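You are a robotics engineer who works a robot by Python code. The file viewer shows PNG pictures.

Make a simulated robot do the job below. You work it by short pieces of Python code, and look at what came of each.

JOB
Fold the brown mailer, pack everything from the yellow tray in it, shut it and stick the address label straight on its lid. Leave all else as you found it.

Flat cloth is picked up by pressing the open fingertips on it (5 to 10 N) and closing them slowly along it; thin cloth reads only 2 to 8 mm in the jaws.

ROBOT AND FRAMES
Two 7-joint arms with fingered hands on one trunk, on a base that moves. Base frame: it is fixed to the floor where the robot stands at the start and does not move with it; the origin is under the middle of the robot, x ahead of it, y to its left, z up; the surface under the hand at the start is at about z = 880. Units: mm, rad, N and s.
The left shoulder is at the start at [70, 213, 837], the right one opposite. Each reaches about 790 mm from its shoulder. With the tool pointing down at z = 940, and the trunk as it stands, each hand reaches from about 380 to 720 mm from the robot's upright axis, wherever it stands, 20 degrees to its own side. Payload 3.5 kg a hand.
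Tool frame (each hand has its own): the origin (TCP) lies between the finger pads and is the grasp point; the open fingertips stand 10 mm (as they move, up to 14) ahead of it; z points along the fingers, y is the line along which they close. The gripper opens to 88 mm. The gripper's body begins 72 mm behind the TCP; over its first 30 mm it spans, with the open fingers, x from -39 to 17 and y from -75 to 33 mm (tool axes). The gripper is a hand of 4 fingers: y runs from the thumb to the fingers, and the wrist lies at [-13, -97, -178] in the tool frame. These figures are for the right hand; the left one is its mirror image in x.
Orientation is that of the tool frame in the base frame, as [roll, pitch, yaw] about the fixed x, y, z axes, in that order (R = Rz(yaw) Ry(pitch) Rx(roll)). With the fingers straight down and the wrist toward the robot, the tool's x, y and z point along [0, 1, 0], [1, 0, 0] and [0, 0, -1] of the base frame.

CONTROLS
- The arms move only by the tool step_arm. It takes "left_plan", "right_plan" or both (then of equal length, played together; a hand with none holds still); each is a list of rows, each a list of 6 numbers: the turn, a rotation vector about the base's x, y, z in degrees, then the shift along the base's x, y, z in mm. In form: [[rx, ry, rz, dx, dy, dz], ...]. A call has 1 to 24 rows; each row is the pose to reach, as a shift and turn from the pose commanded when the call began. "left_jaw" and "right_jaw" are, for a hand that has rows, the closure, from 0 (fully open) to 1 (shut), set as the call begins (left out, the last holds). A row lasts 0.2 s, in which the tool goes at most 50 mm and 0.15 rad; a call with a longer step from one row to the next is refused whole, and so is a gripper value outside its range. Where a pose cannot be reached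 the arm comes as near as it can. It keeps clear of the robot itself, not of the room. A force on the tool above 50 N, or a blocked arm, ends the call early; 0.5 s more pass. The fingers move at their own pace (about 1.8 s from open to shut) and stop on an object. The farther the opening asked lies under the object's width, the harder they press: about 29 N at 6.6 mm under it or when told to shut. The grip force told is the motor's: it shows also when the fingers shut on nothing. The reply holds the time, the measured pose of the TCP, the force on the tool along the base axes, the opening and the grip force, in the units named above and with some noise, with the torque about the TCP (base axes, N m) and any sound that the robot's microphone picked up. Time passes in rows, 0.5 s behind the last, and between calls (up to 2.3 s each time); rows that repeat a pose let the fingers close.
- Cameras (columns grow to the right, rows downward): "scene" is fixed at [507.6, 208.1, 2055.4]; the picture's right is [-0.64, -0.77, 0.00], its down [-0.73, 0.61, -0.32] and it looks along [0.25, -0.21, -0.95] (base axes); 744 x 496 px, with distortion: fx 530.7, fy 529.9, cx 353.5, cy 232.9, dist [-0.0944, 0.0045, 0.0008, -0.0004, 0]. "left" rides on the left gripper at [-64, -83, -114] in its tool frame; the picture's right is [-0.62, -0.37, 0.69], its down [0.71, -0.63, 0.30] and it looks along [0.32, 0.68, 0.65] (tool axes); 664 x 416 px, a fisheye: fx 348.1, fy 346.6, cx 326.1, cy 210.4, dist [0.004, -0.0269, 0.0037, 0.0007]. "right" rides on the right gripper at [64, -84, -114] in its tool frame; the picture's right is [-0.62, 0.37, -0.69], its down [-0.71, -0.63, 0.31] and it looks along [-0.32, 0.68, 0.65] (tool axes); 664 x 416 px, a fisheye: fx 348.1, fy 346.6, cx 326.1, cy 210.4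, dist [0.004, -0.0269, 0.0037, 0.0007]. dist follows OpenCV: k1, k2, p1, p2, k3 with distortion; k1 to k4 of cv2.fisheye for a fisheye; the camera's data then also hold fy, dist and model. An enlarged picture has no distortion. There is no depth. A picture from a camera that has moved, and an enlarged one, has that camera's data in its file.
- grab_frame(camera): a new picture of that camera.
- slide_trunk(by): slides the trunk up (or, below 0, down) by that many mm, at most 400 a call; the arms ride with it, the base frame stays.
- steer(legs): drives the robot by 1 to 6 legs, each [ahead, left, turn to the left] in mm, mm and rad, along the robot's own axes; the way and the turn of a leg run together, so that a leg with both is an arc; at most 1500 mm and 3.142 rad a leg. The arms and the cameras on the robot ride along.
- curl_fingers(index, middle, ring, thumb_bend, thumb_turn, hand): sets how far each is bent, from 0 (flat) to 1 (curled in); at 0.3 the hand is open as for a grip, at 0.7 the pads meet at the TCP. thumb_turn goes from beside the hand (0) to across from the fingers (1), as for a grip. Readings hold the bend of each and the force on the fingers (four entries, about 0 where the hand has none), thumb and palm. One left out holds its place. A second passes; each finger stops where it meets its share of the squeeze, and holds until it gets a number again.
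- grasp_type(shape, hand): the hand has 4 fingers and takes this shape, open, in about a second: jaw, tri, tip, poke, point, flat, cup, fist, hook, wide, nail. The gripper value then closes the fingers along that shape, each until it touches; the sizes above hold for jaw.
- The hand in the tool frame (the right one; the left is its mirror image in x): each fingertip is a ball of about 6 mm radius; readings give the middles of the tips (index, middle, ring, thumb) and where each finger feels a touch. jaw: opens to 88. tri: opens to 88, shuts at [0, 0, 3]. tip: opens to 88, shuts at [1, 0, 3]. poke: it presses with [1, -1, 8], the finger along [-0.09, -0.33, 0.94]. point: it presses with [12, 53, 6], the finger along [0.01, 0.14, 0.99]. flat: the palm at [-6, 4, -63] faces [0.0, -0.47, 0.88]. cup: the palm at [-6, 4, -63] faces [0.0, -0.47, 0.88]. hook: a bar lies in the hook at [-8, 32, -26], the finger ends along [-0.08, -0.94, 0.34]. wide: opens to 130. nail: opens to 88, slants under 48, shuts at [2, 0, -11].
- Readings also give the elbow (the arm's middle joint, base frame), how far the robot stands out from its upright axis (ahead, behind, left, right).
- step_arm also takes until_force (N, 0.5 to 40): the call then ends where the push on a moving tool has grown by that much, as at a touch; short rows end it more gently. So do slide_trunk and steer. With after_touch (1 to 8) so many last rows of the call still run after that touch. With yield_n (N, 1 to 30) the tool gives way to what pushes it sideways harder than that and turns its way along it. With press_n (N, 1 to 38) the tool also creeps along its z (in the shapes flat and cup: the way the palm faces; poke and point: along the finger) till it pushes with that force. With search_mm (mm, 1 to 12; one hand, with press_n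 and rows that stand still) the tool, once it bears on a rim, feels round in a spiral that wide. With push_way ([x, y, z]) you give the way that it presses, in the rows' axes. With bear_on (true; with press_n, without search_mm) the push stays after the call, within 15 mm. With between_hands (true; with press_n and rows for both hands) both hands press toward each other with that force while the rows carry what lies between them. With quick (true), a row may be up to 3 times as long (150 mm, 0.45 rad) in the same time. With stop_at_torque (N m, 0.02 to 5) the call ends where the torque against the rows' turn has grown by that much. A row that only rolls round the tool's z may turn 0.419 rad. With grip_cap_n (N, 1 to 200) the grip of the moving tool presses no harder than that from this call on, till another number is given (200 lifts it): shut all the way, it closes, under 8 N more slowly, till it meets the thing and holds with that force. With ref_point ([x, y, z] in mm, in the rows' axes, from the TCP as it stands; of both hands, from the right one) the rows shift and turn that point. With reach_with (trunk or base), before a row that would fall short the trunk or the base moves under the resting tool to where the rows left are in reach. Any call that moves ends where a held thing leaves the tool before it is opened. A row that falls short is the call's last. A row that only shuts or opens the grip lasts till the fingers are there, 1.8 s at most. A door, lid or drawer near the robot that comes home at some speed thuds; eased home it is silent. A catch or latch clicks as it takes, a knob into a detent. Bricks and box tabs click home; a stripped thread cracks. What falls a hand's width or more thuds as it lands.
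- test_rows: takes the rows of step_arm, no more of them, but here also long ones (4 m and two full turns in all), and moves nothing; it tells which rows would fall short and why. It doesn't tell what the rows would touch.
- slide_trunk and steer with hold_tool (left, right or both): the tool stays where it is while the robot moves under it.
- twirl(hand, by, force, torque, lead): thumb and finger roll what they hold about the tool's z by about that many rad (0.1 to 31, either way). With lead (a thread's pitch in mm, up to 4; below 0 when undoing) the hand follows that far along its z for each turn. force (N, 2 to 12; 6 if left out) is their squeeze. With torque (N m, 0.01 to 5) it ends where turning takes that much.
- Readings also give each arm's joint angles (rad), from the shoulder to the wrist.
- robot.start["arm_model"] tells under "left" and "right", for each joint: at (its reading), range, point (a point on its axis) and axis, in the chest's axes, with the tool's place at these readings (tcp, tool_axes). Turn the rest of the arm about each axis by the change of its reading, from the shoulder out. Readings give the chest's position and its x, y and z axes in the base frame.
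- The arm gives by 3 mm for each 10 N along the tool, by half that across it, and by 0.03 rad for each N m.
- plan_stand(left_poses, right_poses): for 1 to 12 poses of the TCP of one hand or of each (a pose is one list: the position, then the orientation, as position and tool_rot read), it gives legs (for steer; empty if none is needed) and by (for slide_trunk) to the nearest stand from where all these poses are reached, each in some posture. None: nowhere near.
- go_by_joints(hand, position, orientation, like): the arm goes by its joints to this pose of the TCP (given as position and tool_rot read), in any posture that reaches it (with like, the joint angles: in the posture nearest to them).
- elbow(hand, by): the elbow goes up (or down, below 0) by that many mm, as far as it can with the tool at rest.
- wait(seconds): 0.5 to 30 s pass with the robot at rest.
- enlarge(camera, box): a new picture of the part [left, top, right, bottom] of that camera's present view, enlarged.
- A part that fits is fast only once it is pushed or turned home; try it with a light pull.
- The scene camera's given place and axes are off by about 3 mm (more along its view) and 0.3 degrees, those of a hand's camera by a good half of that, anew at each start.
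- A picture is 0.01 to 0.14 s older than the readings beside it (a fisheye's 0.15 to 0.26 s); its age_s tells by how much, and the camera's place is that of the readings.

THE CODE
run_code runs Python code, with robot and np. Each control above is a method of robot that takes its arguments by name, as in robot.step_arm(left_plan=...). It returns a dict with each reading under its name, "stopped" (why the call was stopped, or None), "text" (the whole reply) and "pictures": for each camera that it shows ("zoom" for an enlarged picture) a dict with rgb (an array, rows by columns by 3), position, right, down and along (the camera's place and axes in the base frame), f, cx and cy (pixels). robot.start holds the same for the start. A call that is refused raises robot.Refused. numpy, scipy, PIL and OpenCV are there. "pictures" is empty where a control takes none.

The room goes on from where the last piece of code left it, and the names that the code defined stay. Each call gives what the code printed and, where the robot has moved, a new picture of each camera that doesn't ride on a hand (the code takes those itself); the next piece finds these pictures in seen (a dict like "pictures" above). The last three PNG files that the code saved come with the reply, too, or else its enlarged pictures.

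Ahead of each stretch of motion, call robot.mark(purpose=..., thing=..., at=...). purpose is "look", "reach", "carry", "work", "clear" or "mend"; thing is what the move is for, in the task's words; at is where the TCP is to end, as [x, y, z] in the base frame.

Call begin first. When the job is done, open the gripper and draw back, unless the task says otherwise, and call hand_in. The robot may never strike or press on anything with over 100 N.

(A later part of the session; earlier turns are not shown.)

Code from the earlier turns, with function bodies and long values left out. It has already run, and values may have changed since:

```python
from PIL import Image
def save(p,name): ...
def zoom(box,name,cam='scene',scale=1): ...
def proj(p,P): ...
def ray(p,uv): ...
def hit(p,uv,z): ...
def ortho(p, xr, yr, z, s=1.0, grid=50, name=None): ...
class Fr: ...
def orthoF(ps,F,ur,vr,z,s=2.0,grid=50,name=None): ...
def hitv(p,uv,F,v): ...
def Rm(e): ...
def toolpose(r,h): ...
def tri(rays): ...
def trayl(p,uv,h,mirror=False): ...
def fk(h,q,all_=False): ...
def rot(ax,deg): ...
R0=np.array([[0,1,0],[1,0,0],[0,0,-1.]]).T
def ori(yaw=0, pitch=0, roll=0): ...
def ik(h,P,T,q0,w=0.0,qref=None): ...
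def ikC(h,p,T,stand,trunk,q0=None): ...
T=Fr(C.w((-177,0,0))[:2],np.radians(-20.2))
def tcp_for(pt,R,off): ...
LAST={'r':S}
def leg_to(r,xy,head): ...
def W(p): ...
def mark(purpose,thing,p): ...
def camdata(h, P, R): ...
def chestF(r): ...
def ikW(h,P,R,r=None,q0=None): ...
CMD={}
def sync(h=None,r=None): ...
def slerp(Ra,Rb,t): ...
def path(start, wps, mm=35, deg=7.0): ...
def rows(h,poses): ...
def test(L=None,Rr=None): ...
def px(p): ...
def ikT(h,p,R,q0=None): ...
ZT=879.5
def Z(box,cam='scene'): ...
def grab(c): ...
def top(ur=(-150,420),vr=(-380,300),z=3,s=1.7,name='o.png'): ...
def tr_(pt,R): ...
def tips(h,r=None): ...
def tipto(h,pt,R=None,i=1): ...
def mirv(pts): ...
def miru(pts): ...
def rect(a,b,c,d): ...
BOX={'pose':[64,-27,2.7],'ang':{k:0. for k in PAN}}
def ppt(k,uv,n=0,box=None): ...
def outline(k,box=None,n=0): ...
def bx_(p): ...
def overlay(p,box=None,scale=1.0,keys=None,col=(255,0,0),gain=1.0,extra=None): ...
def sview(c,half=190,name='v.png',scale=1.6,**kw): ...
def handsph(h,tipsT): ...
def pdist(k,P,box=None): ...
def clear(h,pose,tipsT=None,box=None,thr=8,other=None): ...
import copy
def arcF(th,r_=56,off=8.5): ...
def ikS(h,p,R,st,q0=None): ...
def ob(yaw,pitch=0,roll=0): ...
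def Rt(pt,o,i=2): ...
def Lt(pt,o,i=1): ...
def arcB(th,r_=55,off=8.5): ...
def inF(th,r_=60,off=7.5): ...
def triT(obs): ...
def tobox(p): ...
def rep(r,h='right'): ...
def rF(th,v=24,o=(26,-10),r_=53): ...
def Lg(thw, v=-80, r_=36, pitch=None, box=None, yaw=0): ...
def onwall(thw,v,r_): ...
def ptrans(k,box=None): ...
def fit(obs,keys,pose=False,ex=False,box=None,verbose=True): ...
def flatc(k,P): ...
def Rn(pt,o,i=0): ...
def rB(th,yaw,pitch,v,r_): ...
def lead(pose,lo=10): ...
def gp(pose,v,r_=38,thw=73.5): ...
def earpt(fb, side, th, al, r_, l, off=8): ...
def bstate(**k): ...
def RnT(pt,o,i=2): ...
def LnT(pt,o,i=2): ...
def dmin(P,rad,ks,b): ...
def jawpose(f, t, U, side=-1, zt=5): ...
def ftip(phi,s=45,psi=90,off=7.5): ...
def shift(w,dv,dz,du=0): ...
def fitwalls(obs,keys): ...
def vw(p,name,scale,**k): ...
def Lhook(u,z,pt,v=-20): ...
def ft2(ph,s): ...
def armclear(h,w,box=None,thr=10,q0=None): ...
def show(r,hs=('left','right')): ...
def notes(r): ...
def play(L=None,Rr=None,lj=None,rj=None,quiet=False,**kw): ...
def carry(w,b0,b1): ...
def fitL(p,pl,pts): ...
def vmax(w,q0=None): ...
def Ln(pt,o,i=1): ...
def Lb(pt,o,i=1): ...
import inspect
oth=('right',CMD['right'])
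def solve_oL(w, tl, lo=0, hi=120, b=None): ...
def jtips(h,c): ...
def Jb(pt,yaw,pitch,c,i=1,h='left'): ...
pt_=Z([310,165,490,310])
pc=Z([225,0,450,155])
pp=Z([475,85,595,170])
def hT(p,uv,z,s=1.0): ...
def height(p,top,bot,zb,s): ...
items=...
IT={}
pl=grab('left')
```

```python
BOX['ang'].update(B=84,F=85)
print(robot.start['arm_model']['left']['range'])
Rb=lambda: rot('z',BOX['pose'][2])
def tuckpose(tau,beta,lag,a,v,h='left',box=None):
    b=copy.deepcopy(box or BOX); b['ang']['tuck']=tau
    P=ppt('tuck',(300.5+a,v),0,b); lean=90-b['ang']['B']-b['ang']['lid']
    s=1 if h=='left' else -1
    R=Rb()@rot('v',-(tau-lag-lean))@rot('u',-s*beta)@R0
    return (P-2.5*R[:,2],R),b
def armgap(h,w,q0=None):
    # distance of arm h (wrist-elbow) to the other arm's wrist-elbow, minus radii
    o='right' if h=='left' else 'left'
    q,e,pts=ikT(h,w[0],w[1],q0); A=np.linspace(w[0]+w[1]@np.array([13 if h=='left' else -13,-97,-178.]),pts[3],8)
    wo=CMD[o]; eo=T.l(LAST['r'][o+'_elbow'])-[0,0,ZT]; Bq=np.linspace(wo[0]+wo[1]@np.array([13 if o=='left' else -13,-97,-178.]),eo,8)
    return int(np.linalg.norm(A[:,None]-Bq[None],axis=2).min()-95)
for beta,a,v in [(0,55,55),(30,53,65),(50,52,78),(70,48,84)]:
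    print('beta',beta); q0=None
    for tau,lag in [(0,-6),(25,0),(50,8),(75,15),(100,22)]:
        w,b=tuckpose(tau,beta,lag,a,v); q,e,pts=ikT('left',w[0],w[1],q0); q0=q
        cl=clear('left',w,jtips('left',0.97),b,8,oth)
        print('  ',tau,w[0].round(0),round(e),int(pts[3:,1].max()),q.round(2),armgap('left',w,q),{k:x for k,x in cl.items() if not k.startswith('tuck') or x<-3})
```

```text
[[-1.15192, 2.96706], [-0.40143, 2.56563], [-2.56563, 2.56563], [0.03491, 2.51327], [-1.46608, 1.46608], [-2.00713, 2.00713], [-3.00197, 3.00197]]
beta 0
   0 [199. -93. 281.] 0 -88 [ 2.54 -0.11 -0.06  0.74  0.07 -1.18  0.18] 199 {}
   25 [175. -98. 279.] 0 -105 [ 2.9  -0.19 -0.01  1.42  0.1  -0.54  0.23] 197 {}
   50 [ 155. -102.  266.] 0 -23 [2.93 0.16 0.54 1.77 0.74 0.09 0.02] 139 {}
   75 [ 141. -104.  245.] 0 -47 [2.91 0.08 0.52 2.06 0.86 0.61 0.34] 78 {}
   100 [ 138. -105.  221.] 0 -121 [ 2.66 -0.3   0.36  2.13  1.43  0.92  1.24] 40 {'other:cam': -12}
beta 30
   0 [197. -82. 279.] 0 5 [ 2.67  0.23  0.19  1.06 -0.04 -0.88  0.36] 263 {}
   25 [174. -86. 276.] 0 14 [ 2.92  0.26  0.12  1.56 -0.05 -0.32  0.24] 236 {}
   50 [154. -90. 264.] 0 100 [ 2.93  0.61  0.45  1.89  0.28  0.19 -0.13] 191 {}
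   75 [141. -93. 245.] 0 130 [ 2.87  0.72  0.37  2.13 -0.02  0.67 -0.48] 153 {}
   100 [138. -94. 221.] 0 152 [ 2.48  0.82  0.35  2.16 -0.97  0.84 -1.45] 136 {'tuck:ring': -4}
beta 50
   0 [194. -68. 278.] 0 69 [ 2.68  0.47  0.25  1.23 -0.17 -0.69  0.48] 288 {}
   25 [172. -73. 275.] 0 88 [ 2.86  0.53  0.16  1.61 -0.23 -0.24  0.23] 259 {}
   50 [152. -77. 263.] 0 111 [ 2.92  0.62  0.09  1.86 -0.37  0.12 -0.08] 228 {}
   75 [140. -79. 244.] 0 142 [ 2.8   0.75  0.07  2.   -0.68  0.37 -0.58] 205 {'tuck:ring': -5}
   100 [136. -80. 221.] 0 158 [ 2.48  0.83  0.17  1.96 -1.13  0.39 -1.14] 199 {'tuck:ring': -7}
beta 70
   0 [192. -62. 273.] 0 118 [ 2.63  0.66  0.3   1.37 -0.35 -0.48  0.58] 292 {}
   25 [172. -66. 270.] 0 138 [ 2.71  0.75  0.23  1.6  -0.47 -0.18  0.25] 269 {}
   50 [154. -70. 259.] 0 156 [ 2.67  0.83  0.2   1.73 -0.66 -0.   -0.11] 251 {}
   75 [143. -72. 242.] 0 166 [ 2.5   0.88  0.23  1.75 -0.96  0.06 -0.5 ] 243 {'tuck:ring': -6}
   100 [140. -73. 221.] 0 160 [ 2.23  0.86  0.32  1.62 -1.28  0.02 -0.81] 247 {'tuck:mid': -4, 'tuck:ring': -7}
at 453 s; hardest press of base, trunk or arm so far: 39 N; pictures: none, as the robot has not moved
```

```python
def chk(h,L,tipsT,box=None,thr=8,skip=(),every=1):
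    q0=None; o='right' if h=='left' else 'left'
    for i,w in enumerate(L):
        q,e,pts=ikT(h,w[0],w[1],q0); q0=q
        if i%every and i!=len(L)-1: continue
        bb=box[i] if isinstance(box,list) else box
        cl=clear(h,w,tipsT[i] if isinstance(tipsT,list) and np.ndim(tipsT)==3 else tipsT,bb,thr,(o,CMD[o])); ac=armclear(h,w,bb,8,q)
        print(i,tobox(w[0]).round(0),'e',round(e),'vmax',int(pts[3:,1].max()),'gap',armgap(h,w,q),{k:x for k,x in cl.items() if not k.startswith(tuple(skip))} if skip else cl,{k:x for k,x in ac.items() if k not in('el','err')})
G,_=tuckpose(0,35,-3,53,68)
pre=(G[0]-38*G[1][:,2],G[1])
s0=CMD['left']
up1=(s0[0]+[0,0,62]+Rb()@[0,3,0],ob(-88,-8))
mid=(bx_((15,112,215)),slerp(ob(-88,-8),G[1],0.55))
hi=(bx_((62,98,312)),G[1])
LA=path(s0,[(up1[0],up1[1],22),(mid[0],mid[1],40),(hi[0],hi[1],36),(pre[0],pre[1],22)],deg=8)
LB=path(pre,[(G[0],G[1],14)])
print(len(LA),len(LB))
chk('left',LA+LB,jtips('left',0.6)); t=test(L=LA+LB)
```

```text
19 3
0 [-16. 117.  49.] e 0 vmax 49 gap 193 {} {}
1 [-16. 118.  70.] e 0 vmax 53 gap 203 {} {}
2 [-16. 119.  90.] e 0 vmax 57 gap 213 {} {}
3 [-12. 118. 108.] e 0 vmax 65 gap 226 {} {}
4 [ -7. 117. 126.] e 0 vmax 71 gap 238 {} {}
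5 [ -3. 116. 144.] e 0 vmax 76 gap 249 {} {}
6 [  2. 115. 162.] e 0 vmax 79 gap 260 {} {}
7 [  6. 114. 179.] e 0 vmax 81 gap 269 {} {}
8 [ 11. 113. 197.] e 0 vmax 82 gap 278 {} {}
9 [ 15. 112. 215.] e 0 vmax 81 gap 285 {} {}
10 [ 23. 110. 231.] e 0 vmax 77 gap 291 {} {}
11 [ 31. 107. 247.] e 0 vmax 73 gap 296 {} {}
12 [ 38. 105. 263.] e 0 vmax 67 gap 299 {} {}
13 [ 46. 103. 280.] e 0 vmax 60 gap 303 {} {}
14 [ 54. 100. 296.] e 0 vmax 51 gap 305 {} {}
15 [ 62.  98. 312.] e 0 vmax 41 gap 306 {} {}
16 [ 77.  96. 311.] e 0 vmax 41 gap 301 {} {}
17 [ 92.  93. 311.] e 0 vmax 41 gap 293 {} {}
18 [107.  91. 310.] e 0 vmax 41 gap 284 {} {}
19 [107.  84. 300.] e 0 vmax 35 gap 280 {} {}
20 [106.  77. 289.] e 0 vmax 29 gap 275 {} {}
21 [106.  69. 279.] e 0 vmax 23 gap 270 {} {}
every row is in reach
left fingertips at the last pose, as now bent (base frame): [[918.0, 250.0, 1159.0], [919.0, 261.0, 1151.0], [923.0, 274.0, 1145.0], [899.0, 258.0, 1158.0]]
at 455 s; hardest press of base, trunk or arm so far: 39 N; pictures: scene
```

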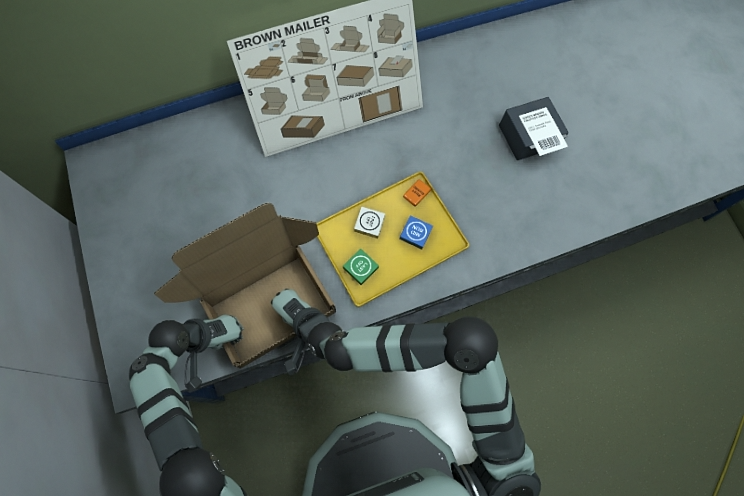

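```python
mark('clear','left side wall of the mailer',up1[0])
L0=[s0,(s0[0]+[0,0,6],s0[1])]+LA[:3]
r=play(L=L0,lj=0.6,grip_cap_n=22,quiet=True)
mark('reach','tuck flap of the lid',G[0])
r=play(L=LA[3:]+LB)
pl=grab('left'); vw(pl,'l.png',1.8)
p=sview((150,-130,120),half=180)
```

```text
t 461.6 stopped None
  left T [196.9 -77.8 280.8] y [ 0.98  0.19 -0.05] z [ 0.07 -0.57 -0.82] F [-0.2 -0.2 -0.3] w 34.4 g 0.1 ff [0.0, 0.1, 0.0, 0.1, 0.0, 0.0] elbow [-203.   19.  373.]
  > right_touch: [[7.0, 1.0, 6.5], -, -, -]
at 462 s; hardest press of base, trunk or arm so far: 39 N; pictures: scene, l.png, v.png
```

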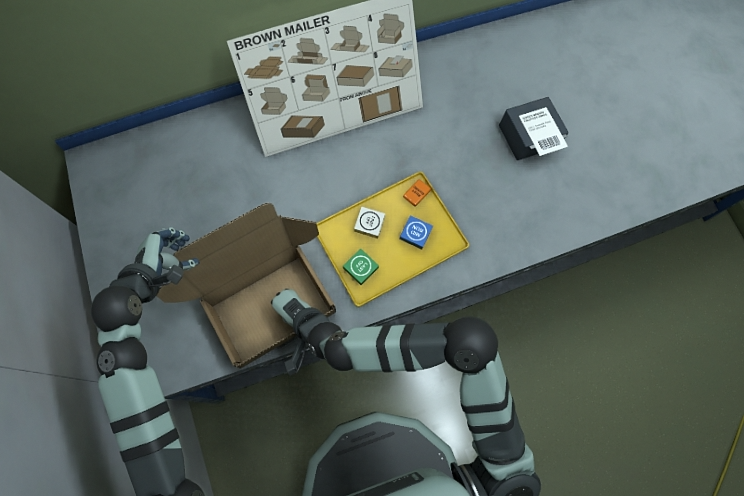

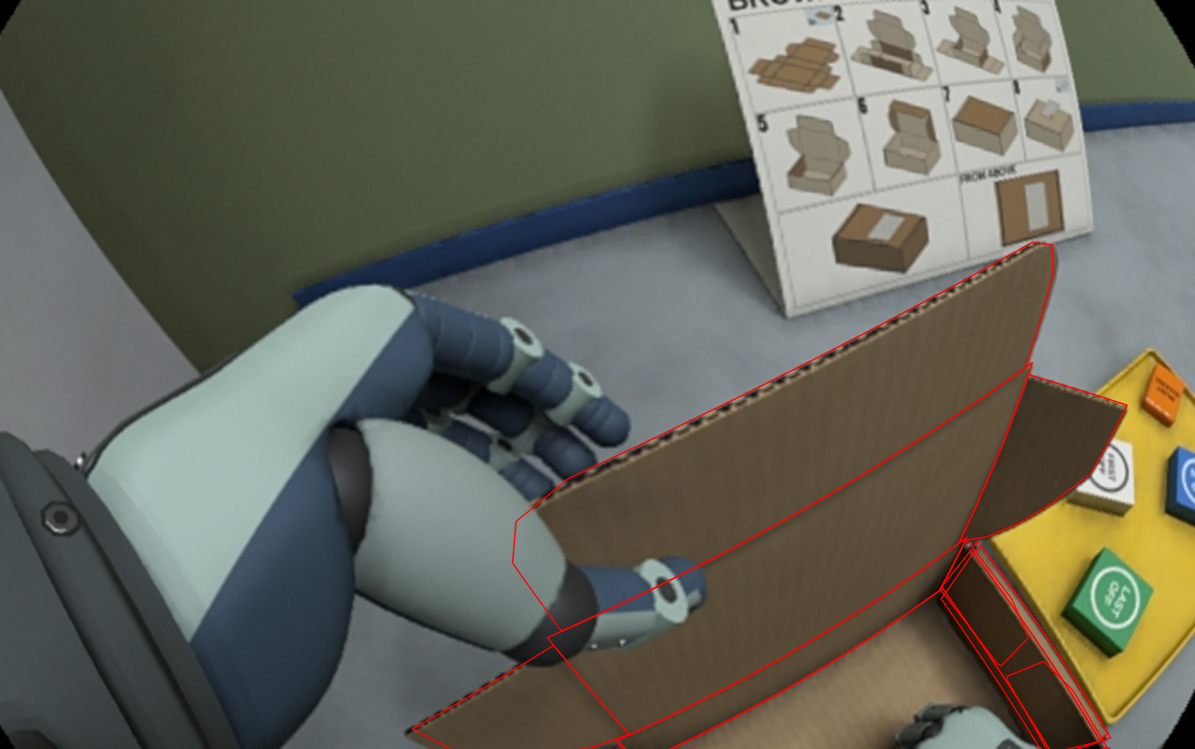

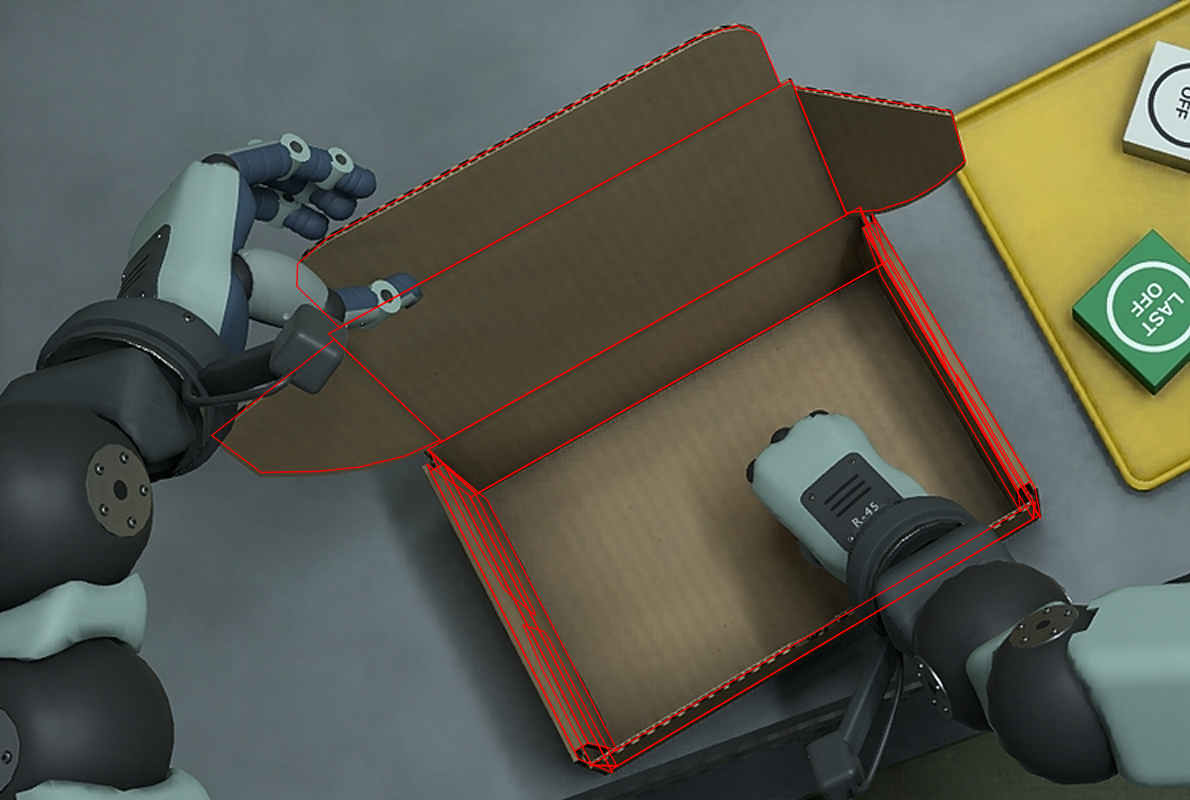

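```python
mark('work','tuck flap of the lid',tuckpose(50,35,-3,53,68)[0][0])
r=play(L=[G]*3,lj=1,quiet=True); print(r['left_gripper_width'],r['left_finger forces'])
L=[tuckpose(t,35,-3-0.04*t,53,68)[0] for t in np.arange(6.25,51,6.25)]
r=play(L=L); rep(r,'left')
b=bstate(tuck=50)
pl=grab('left'); vw(pl,'l.png',1.8,box=b)
p=sview((150,-130,120),half=180,box=b)
```

```text
0.1 [10.9, 5.0, 5.9, 0.1, 21.2, 0.0]
   dev left [-4.8  0.4  9.3]
t 466.9 stopped None
  left T [148.4 -87.  273. ] y [0.63 0.13 0.76] z [ 0.72 -0.44 -0.53] F [-1.7  0.1 12.1] w 0.1 g 22.0 ff [17.7, 4.9, 5.1, 0.0, 23.7, 0.0] elbow [-292.  112.  368.]
  > left_touch: [[-8.6, 8.6, -11.1], [6.9, 0.4, 2.4], [22.7, -4.6, -0.7], [-1.9, -1.1, 1.8]]
  > right_touch: [[7.0, 0.7, 4.8], -, -, -]
   F box [-1.7  0.4 12.1] [17.7, 4.9, 5.1, 0.0, 23.7, 0.0] [array([ 61.,  63., 277.]), array([ 65.,  75., 271.]), array([ 67.,  90., 264.])]
at 468 s; hardest press of base, trunk or arm so far: 39 N; pictures: scene, l.png, v.png
```

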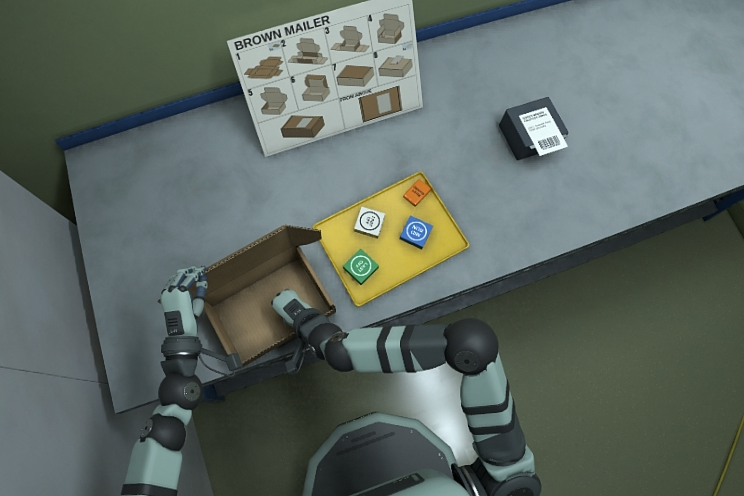

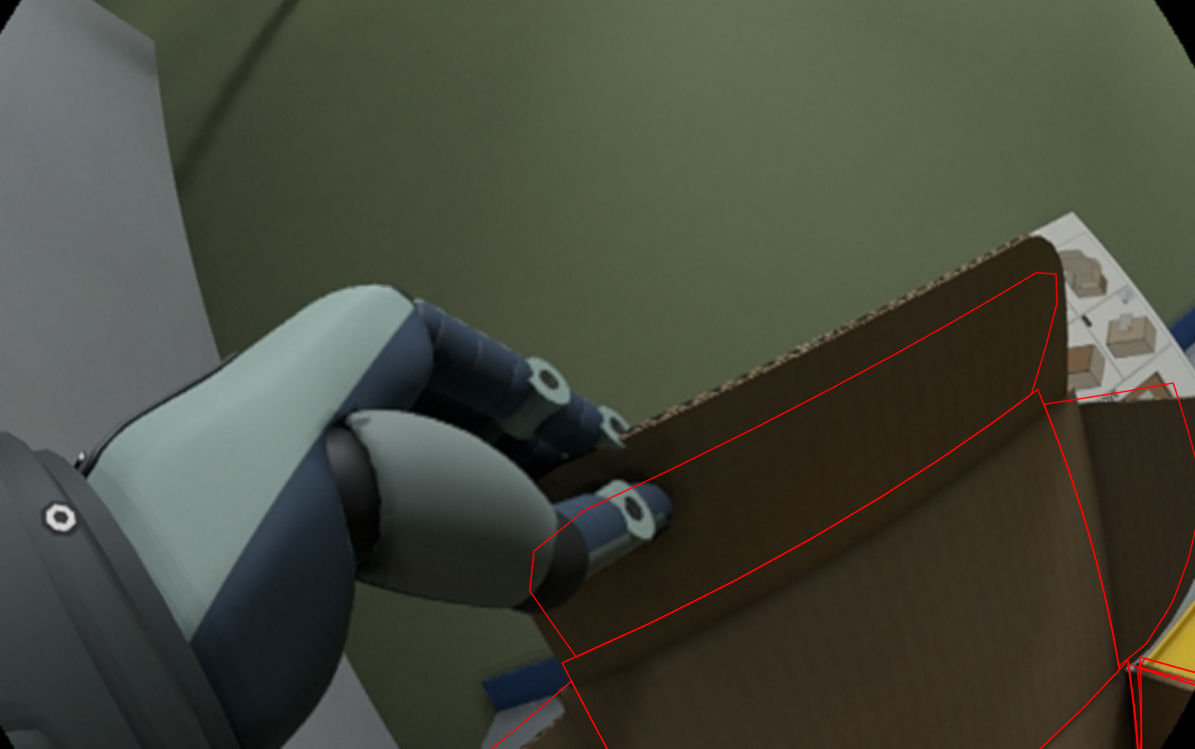

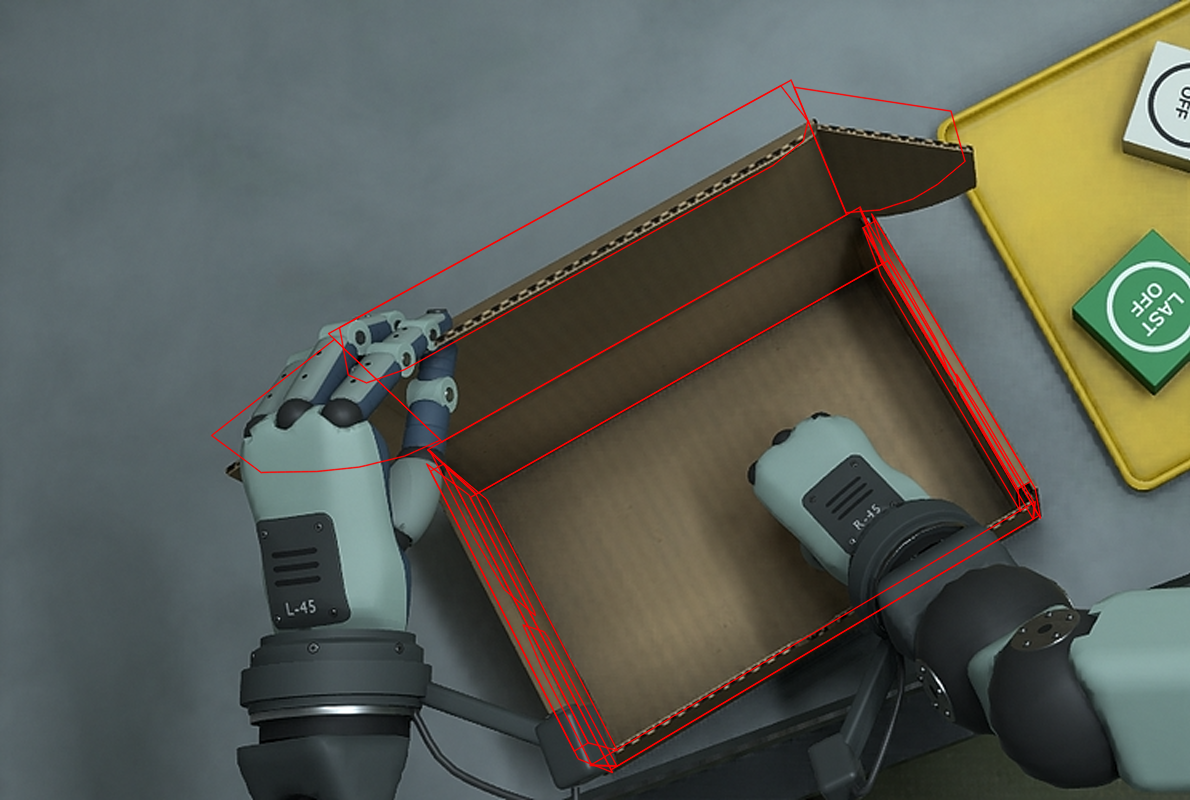

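```python
L=[tuckpose(t,35,-5+(t-50)*0.3,52,68)[0] for t in np.arange(55,91,5)]
mark('work','tuck flap of the lid',L[-1][0])
r=play(L=L); rep(r,'left')
b=bstate(tuck=90)
pl=grab('left'); vw(pl,'l.png',1.8,box=b)
p=sview((150,-130,120),half=180,box=b)
```

```text
dev left [-3.2 -0.9  4.4]
t 469.9 stopped None
  left T [135.  -91.3 234.6] y [0.22 0.04 0.98] z [ 0.89 -0.41 -0.18] F [-0.2 -2.4  6.3] w 0.1 g 22.2 ff [11.4, 7.1, 6.6, 0.0, 19.2, 0.1] elbow [-210.  144.  284.]
  > left_touch: [[-4.0, 0.3, 3.0], [9.2, 1.0, 3.6], [22.3, 1.1, -0.2], [1.3, -3.7, 1.9]]
  > right_touch: [[6.9, 0.9, 5.8], -, -, -]
   F box [-0.6 -2.3  6.3] [11.4, 7.1, 6.6, 0.0, 19.2, 0.1] [array([ 43.,  63., 237.]), array([ 51.,  74., 236.]), array([ 57.,  86., 237.])]
at 471 s; hardest press of base, trunk or arm so far: 39 N; pictures: scene, l.png, v.png
```

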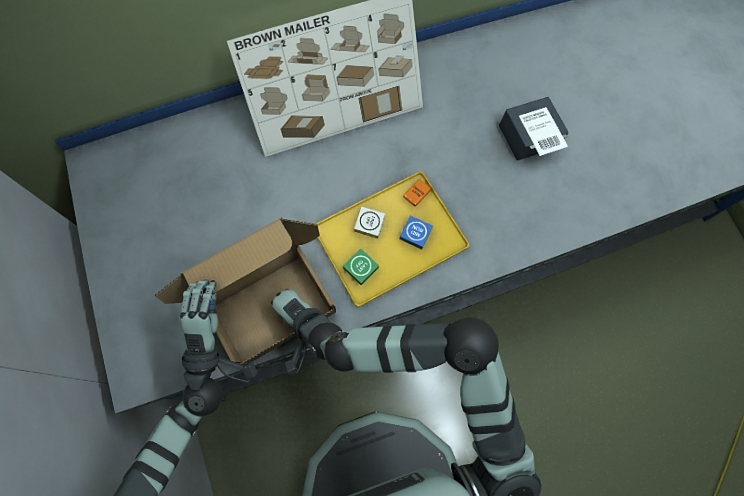

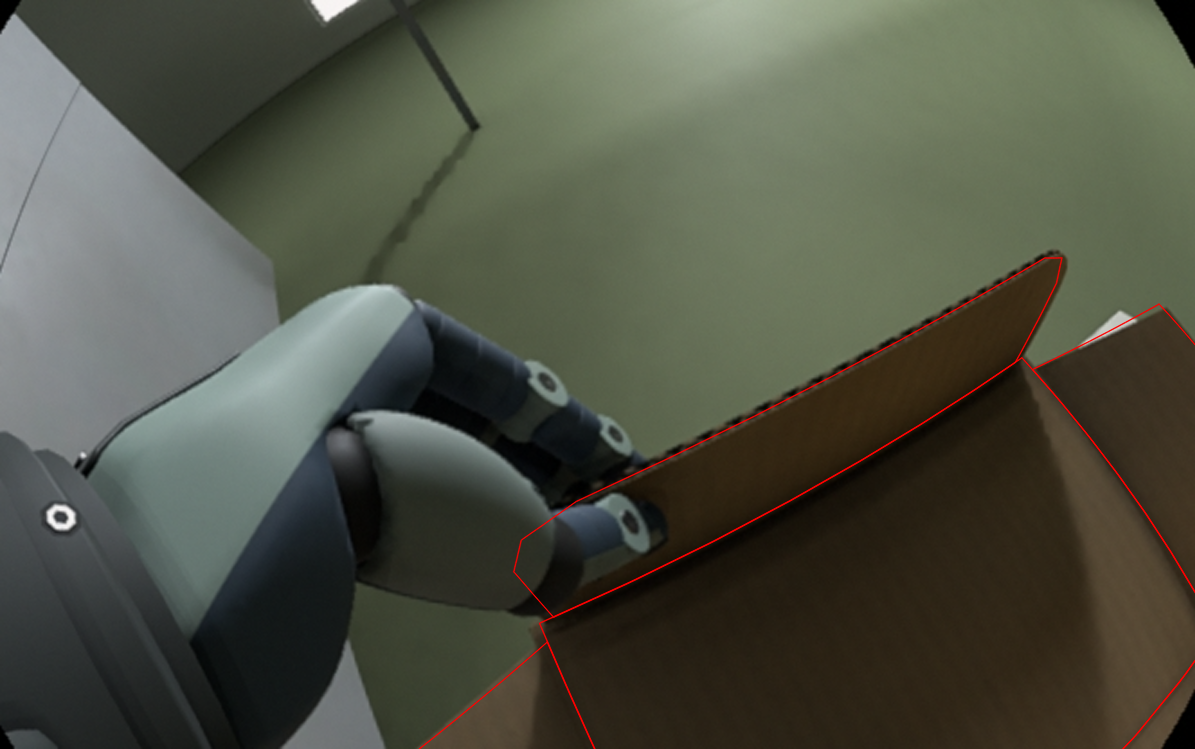

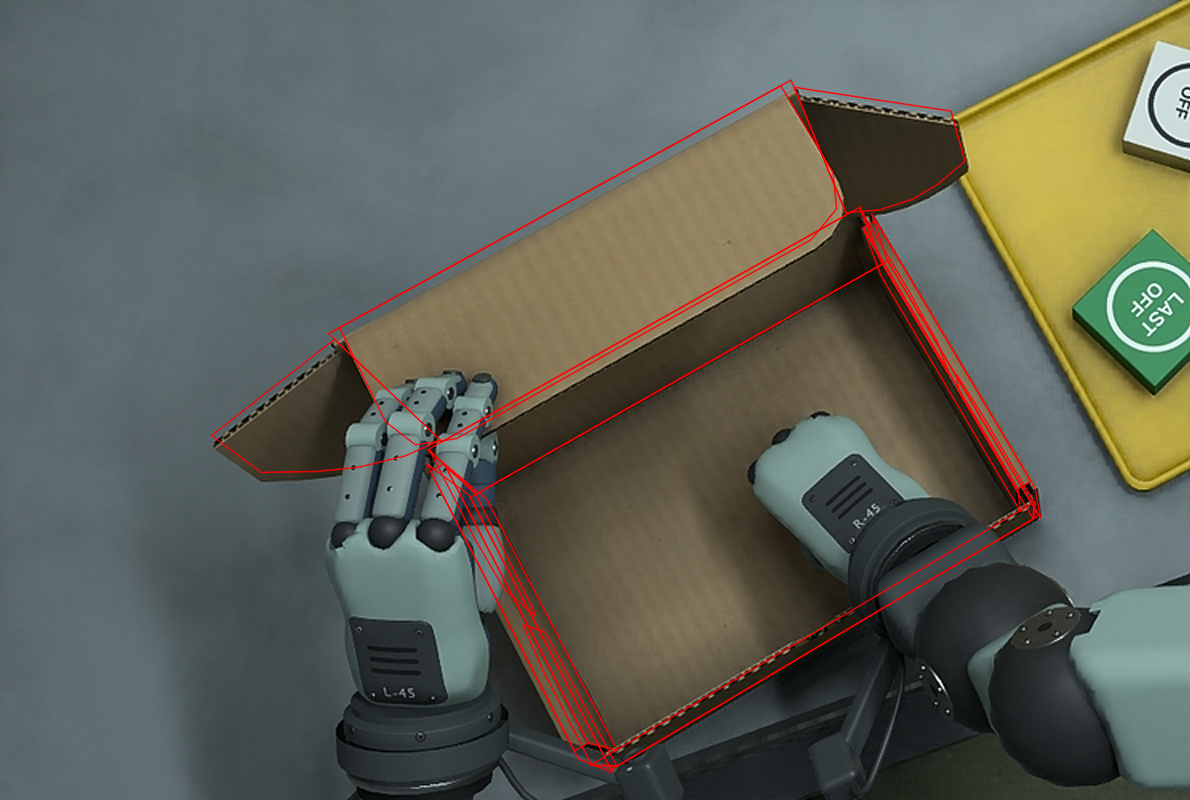

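```python
TS=jtips('left',1.0); TS=np.array([[-5,3,3],[8,2,3],[23,2,0],[0,-4,1.]])
def flappt(side,al,s,l,off=7.5,box=None,**ang):
    b=copy.deepcopy(box or BOX); k='dL' if side>0 else 'dR'; b['ang'][k]=al; b['ang'].update(ang)
    return ppt(k,(151.5+s,side*(108+l)),-off,b),b
def push(h,P,R,tipsT,nrm,idx=(0,1,2,3)):
    # place the hand so that the tip that leads along nrm is at P
    t=np.array(tipsT)[list(idx)]@R.T; i=int(np.argmax(t@nrm)); return (P-t[i],R)
def flappose(h,side,al,s,l,yaw,pitch,roll=0,tipsT=None,**ang):
    P,b=flappt(side,al,s,l,**ang); n=P-flappt(side,al,s,l,8.5,**ang)[0]
    return push(h,P,ob(yaw,pitch,roll),tipsT,n),b
BOX['ang']['tuck']=50
for al,s,l,yaw,pt in [(-8,100,48,-80,30),(-8,100,48,-70,30),(-8,105,48,-65,25),(25,98,48,-72,35),(50,95,48,-72,40),(90,88,47,-65,45),(120,84,46,-55,48),(150,80,42,-35,50),(175,78,38,-20,50)]:
    w,b=flappose('left',1,al,s,l,yaw,pt,0,TS)
    print(al,yaw,end=' '); chk('left',[w],TS,b,6)
```

```text
-8 -80 0 [113. 159. 175.] e 0 vmax 176 gap 307 {'dL:idx': -3, 'dL:thumb': -4} {}
-8 -70 0 [112. 160. 175.] e 0 vmax 182 gap 327 {'dL:idx': -2, 'dL:thumb': -5} {}
-8 -65 0 [112. 160. 180.] e 0 vmax 170 gap 322 {'dL:idx': 0, 'dL:thumb': -6} {}
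25 -72 0 [ 85. 160. 176.] e 0 vmax 195 gap 338 {'dL:idx': -6, 'dL:thumb': 4} {}
50 -72 0 [ 66. 150. 174.] e 0 vmax 196 gap 334 {'dL:idx': -5, 'dL:mid': 5} {}
90 -65 0 [ 50. 121. 169.] e 0 vmax 167 gap 296 {'dL:idx': -4, 'dL:mid': 0} {}
120 -55 0 [ 51.  98. 164.] e 0 vmax 128 gap 251 {'dL:idx': -1, 'dL:mid': -3, 'dL:ring': 2} {}
150 -35 0 [ 58.  71. 159.] e 0 vmax 107 gap 171 {'dL:idx': 1, 'dL:thumb': 6, 'dL:mid': -3, 'dL:ring': -1} {}
175 -20 0 [ 73.  50. 153.] e 0 vmax 89 gap 104 {'lid:mid': 3, 'lid:ring': 1, 'dL:idx': 4, 'dL:mid': -2, 'dL:ring': -2} {}
at 471 s; hardest press of base, trunk or arm so far: 39 N; pictures: none, as the robot has not moved
```

```python
L=[tuckpose(t,35,7+(t-90)*0.7,52,68)[0] for t in (96,103)]
mark('work','tuck flap of the lid',L[-1][0])
r=play(L=L); rep(r,'left')
pl0=grab('left')
F0,_=flappose('left',1,-12,100,48,-72,28,0,TS)
s0=CMD['left']
o1=(bx_((34,80,236)),s0[1]); o2=(bx_((18,118,252)),ob(-45,70)); o3=(bx_((72,156,236)),ob(-62,42)); o4=(bx_((120,160,222)),F0[1])
LA=[s0]+path(s0,[(o1[0],o1[1],12),(o2[0],o2[1],25)],deg=8)
LB=path(o2,[o3,o4,(F0[0],F0[1],18)],mm=30,deg=8)
chk('left',LA[3:],jtips('left',0.55)); chk('left',LB,TS); t=test(L=LA+LB)
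```

```text
dev left [-1.9 -0.7  5.2]
t 471.5 stopped None
  left T [136.4 -91.1 223.5] y [0.15 0.03 0.99] z [ 0.91 -0.41 -0.13] F [-0.4 -1.   8.1] w 0.1 g 22.2 ff [10.3, 9.1, 7.9, 0.1, 19.7, 0.1] elbow [-194.  152.  259.]
  > left_touch: [[-4.4, -0.9, 2.4], [9.8, 2.2, 4.9], [24.0, 2.9, 1.3], [1.1, -2.8, 2.5]]
  > right_touch: [[6.9, 0.7, 5.3], -, -, -]
   F box [-0.6 -0.9  8.1] [10.3, 9.1, 7.9, 0.1, 19.7, 0.1] [array([ 44.,  63., 226.]), array([ 54.,  74., 227.]), array([ 58.,  88., 228.])]
0 [ 34.  80. 236.] e 0 vmax 159 gap 163 {'tuck:mid': 5, 'tuck:ring': 3} {}
1 [ 29.  93. 241.] e 0 vmax 168 gap 190 {'tuck:mid': 7, 'tuck:ring': 8} {}
2 [ 23. 105. 247.] e 0 vmax 171 gap 217 {} {}
3 [ 18. 118. 252.] e 0 vmax 166 gap 244 {} {}
0 [ 29. 126. 249.] e 0 vmax 203 gap 266 {} {}
1 [ 40. 133. 246.] e 0 vmax 195 gap 287 {} {}
2 [ 50. 141. 242.] e 0 vmax 186 gap 307 {} {}
3 [ 61. 148. 239.] e 0 vmax 177 gap 327 {} {}
4 [ 72. 156. 236.] e 0 vmax 177 gap 343 {} {}
5 [ 88. 157. 231.] e 0 vmax 180 gap 346 {} {}
6 [104. 159. 227.] e 0 vmax 178 gap 337 {} {}
7 [120. 160. 222.] e 0 vmax 170 gap 307 {} {}
8 [119. 160. 206.] e 0 vmax 172 gap 314 {} {}
9 [117. 159. 191.] e 0 vmax 174 gap 318 {'dL:thumb': 2} {}
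10 [116. 159. 175.] e 0 vmax 176 gap 321 {'dL:idx': 5, 'dL:thumb': 2} {}
every row is in reach
left fingertips at the last pose, as now bent (base frame): [[930.0, 339.0, 1053.0], [943.0, 339.0, 1053.0], [957.0, 343.0, 1058.0], [933.0, 349.0, 1050.0]]
at 474 s; hardest press of base, trunk or arm so far: 39 N; pictures: scene
```

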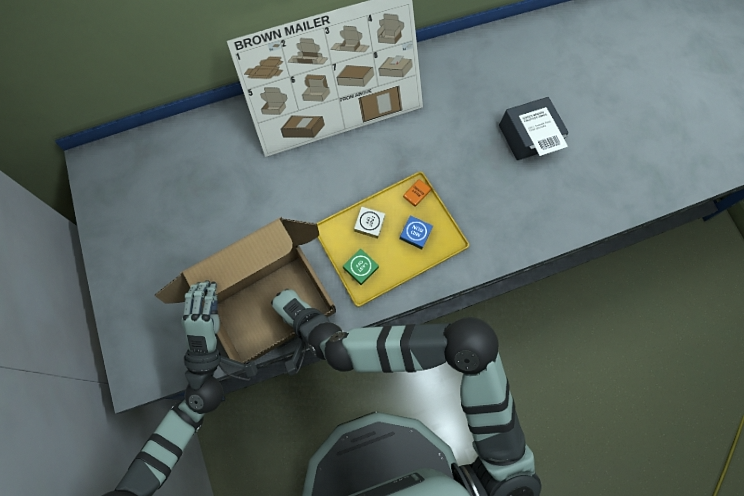

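```python
def side_R(psi,beta,side=1): return Rb()@rot('z',side*psi)@rot('u',-side*beta)@R0
def thumbpose(h,side,al,s,l,c,psi,beta,dlid=0):
    bb=copy.deepcopy(BOX); 
    if dlid>0: db=min(dlid,5); bb['ang']['B']+=db*0.5; bb['ang']['lid']+=dlid-db
    else: bb['ang']['lid']+=dlid
    P,b=flappt(side,al,s,l,box=bb); R=side_R(psi,beta,side)
    return (P-R@jtips(h,c)[3],R),b
for psi,beta in [(0,90),(0,70),(12,70),(0,55)]:
    print('psi,beta',psi,beta); q0=None
    for al,l,c,dl in [(-10,54,0.3,0),(30,54,0.3,12),(60,53,0.3,8),(90,52,0.3,0),(115,50,0.4,0),(135,48,0.55,0),(155,44,0.72,0),(173,41,0.92,0)]:
        w,b=thumbpose('left',1,al,74,l,c,psi,beta,dl); q,e,pts=ikT('left',w[0],w[1],q0); q0=q
        print('  ',al,tobox(w[0]).round(0),round(e),int(pts[3:,1].max()),q.round(2)[3:],clear('left',w,jtips('left',c),b,3,oth))
```

```text
psi,beta 0 90
   -10 [146. 161. 148.] 0 194 [ 1.2  -0.6  -0.49  0.43] {'dL:thumb': -6}
   30 [ 93. 160. 149.] 0 205 [ 1.53 -0.46 -0.4   0.27] {'dL:thumb': 0}
   60 [ 77. 143. 151.] 0 209 [ 1.65 -0.41 -0.33  0.23] {'dL:thumb': 0}
   90 [ 77. 117. 155.] 0 202 [ 1.68 -0.41 -0.26  0.24] {'dL:thumb': 0}
   115 [ 77.  95. 155.] 0 195 [ 1.7  -0.42 -0.2   0.25] {'dL:thumb': 0}
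   135 [ 79.  81. 154.] 0 189 [ 1.7  -0.43 -0.16  0.25] {'dL:thumb': 0}
   155 [ 86.  74. 152.] 0 184 [ 1.67 -0.44 -0.15  0.27] {'dL:thumb': 0}
   173 [ 90.  71. 151.] 0 181 [ 1.65 -0.45 -0.15  0.28] {'lid:idx': -1, 'lid:mid': 1, 'lid:ring': 2, 'dL:thumb': 0}
psi,beta 0 70
   -10 [146. 161. 148.] 0 181 [ 1.23 -0.28 -0.57  0.23] {'dL:thumb': -6}
   30 [ 93. 160. 150.] 0 190 [ 1.54 -0.16 -0.46  0.13] {'dL:thumb': -1}
   60 [ 77. 142. 151.] 0 193 [ 1.65 -0.13 -0.39  0.12] {'dL:thumb': 0}
   90 [ 77. 117. 156.] 0 184 [ 1.67 -0.13 -0.33  0.16] {'dL:thumb': 0}
   115 [ 77.  95. 155.] 0 177 [ 1.69 -0.13 -0.27  0.18] {'dL:thumb': 0}
   135 [ 79.  81. 155.] 0 170 [ 1.69 -0.14 -0.24  0.2 ] {'dL:thumb': 0}
   155 [ 86.  74. 153.] 0 164 [ 1.66 -0.16 -0.24  0.22] {'dL:thumb': 0}
   173 [ 90.  71. 152.] 0 161 [ 1.64 -0.17 -0.24  0.22] {'lid:idx': -1, 'lid:mid': 1, 'lid:ring': 2, 'dL:thumb': 0}
psi,beta 12 70
   -10 [145. 169. 148.] 0 173 [ 1.47 -0.17 -0.27  0.25] {'dL:thumb': -7}
   30 [ 92. 168. 150.] 0 195 [ 1.74 -0.06 -0.17  0.17] {'dL:thumb': -4}
   60 [ 76. 150. 151.] 0 196 [ 1.83 -0.02 -0.1   0.18] {'dL:thumb': 0}
   90 [ 76. 125. 156.] 0 186 [ 1.85 -0.03 -0.04  0.23] {'dL:thumb': 0}
   115 [ 76. 102. 155.] 0 177 [ 1.87 -0.04  0.01  0.26] {'dL:thumb': 0}
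   135 [ 78.  87. 155.] 0 168 [ 1.86 -0.05  0.05  0.29] {'dL:thumb': 0}
   155 [ 85.  77. 153.] 0 161 [ 1.84 -0.06  0.06  0.31] {'dL:thumb': 0}
   173 [ 89.  73. 152.] 0 157 [ 1.82 -0.07  0.06  0.32] {'lid:idx': -1, 'lid:mid': 0, 'lid:ring': -1, 'dL:thumb': 0, 'dL:ring': 2}
psi,beta 0 55
   -10 [146. 161. 149.] 0 157 [ 1.22 -0.11 -0.61  0.12] {'dL:thumb': -7}
   30 [ 93. 160. 150.] 0 164 [ 1.53 -0.03 -0.49  0.07] {'dL:thumb': -2}
   60 [ 77. 142. 152.] 0 164 [ 1.63  0.   -0.43  0.08] {'dL:thumb': 0}
   90 [ 77. 117. 156.] 0 153 [ 1.64  0.01 -0.38  0.13] {'dL:thumb': 0}
   115 [ 77.  95. 156.] 0 145 [ 1.66  0.01 -0.34  0.16] {'dL:thumb': 0}
   135 [ 79.  81. 155.] 0 138 [ 1.66  0.   -0.31  0.18] {'lid:idx': 2, 'dL:idx': 2, 'dL:thumb': 0}
   155 [ 86.  73. 154.] 0 132 [ 1.63 -0.01 -0.31  0.19] {'lid:idx': 0, 'lid:palm': -2, 'dL:idx': 0, 'dL:palm': -2, 'dL:thumb': 0}
   173 [ 90.  71. 153.] 0 129 [ 1.61 -0.01 -0.31  0.2 ] {'lid:idx': -1, 'lid:palm': -3, 'lid:mid': 1, 'lid:ring': 2, 'dL:palm': -3, 'dL:thumb': 0}
at 474 s; hardest press of base, trunk or arm so far: 39 N; pictures: none, as the robot has not moved
```

```python
F0,_=thumbpose('left',1,-20,76,56,0.3,0,70)
s0=CMD['left']
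o1=(bx_((34,82,236)),s0[1]); o2=(bx_((22,120,252)),slerp(s0[1],F0[1],0.18)); o3=(bx_((72,152,250)),slerp(s0[1],F0[1],0.55)); o4=(bx_((140,164,232)),slerp(s0[1],F0[1],0.9)); o5=(bx_((153,163,195)),F0[1])
LA=[s0]+path(s0,[(o1[0],o1[1],12),(o2[0],o2[1],25)],deg=8)
LB=path(o2,[o3,o4,(o5[0],o5[1],22),(F0[0],F0[1],18)],mm=30,deg=8)
chk('left',LA[2:],jtips('left',0.3)); chk('left',LB,jtips('left',0.3)); t=test(L=LA+LB)
```

```text
0 [ 38.  78. 230.] e 0 vmax 156 gap 161 {'tuck:idx': 5, 'tuck:mid': -1, 'tuck:ring': -4} {}
1 [ 34.  82. 236.] e 0 vmax 160 gap 165 {'tuck:idx': 6, 'tuck:mid': -1, 'tuck:ring': -2} {}
2 [ 28. 101. 244.] e 0 vmax 173 gap 187 {} {}
3 [ 22. 120. 252.] e 0 vmax 178 gap 212 {} {}
0 [ 32. 126. 252.] e 0 vmax 138 gap 223 {} {}
1 [ 42. 133. 251.] e 0 vmax 113 gap 236 {} {}
2 [ 52. 139. 251.] e 0 vmax 121 gap 250 {} {}
3 [ 62. 146. 250.] e 0 vmax 130 gap 265 {} {}
4 [ 72. 152. 250.] e 0 vmax 141 gap 280 {} {}
5 [ 89. 155. 245.] e 0 vmax 151 gap 295 {} {}
6 [106. 158. 241.] e 0 vmax 162 gap 310 {} {}
7 [123. 161. 236.] e 0 vmax 174 gap 321 {} {}
8 [140. 164. 232.] e 0 vmax 186 gap 328 {} {}
9 [146. 164. 213.] e 0 vmax 191 gap 326 {} {}
10 [153. 163. 195.] e 0 vmax 196 gap 323 {'dL:thumb': 5} {}
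11 [154. 162. 180.] e 0 vmax 196 gap 321 {'dL:thumb': 1} {}
12 [155. 161. 165.] e 0 vmax 196 gap 319 {'dL:thumb': 3} {}
13 [155. 160. 149.] e 0 vmax 195 gap 317 {'dL:thumb': 5} {}
every row is in reach
left fingertips at the last pose, as now bent (base frame): [[975.0, 334.0, 1031.0], [977.0, 337.0, 1019.0], [979.0, 346.0, 1007.0], [965.0, 338.0, 1028.0]]
at 476 s; hardest press of base, trunk or arm so far: 39 N; pictures: scene
```

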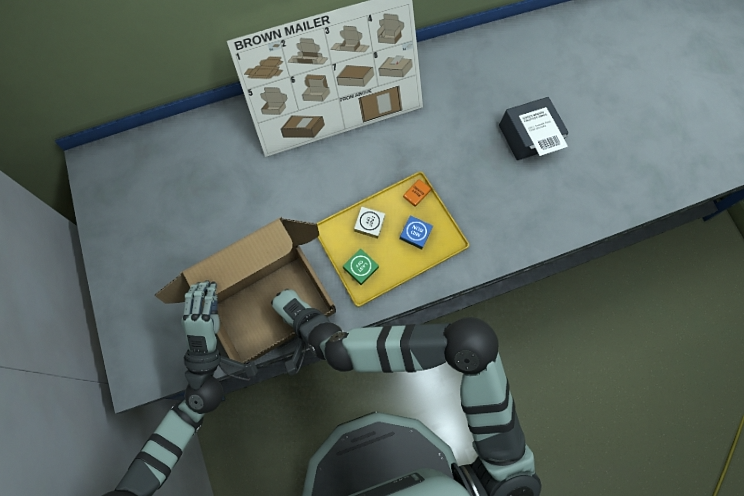

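```python
o4=(bx_((146,163,232)),o4[1]); o5=(bx_((159,162,195)),F0[1])
LB=path(o2,[o3,o4,(o5[0],o5[1],22),(F0[0],F0[1],18)],mm=30,deg=8)
mark('clear','tuck flap of the lid',o2[0])
r=play(L=LA,lj=0.3,quiet=True)
mark('reach','left dust flap of the lid',F0[0])
r=play(L=LB); print(tobox(tips('left')[3]).round(0))
pl=grab('left'); vw(pl,'l.png',1.8)
p=sview((170,-100,120),half=180)
```

```text
t 483.5 stopped None
  left T [228.3  19.1 148.5] y [ 0.98  0.19 -0.  ] z [ 0.18 -0.92 -0.34] F [-0.1  0.4  0.1] w 62.6 g 0.1 ff [0.0, 0.1, 0.0, 0.1, 0.1, 0.1] elbow [-188.  167.  228.]
  > right_touch: [[7.0, 0.1, 6.1], -, -, -]
[119. 156. 146.]
at 484 s; hardest press of base, trunk or arm so far: 39 N; pictures: scene, l.png, v.png
```

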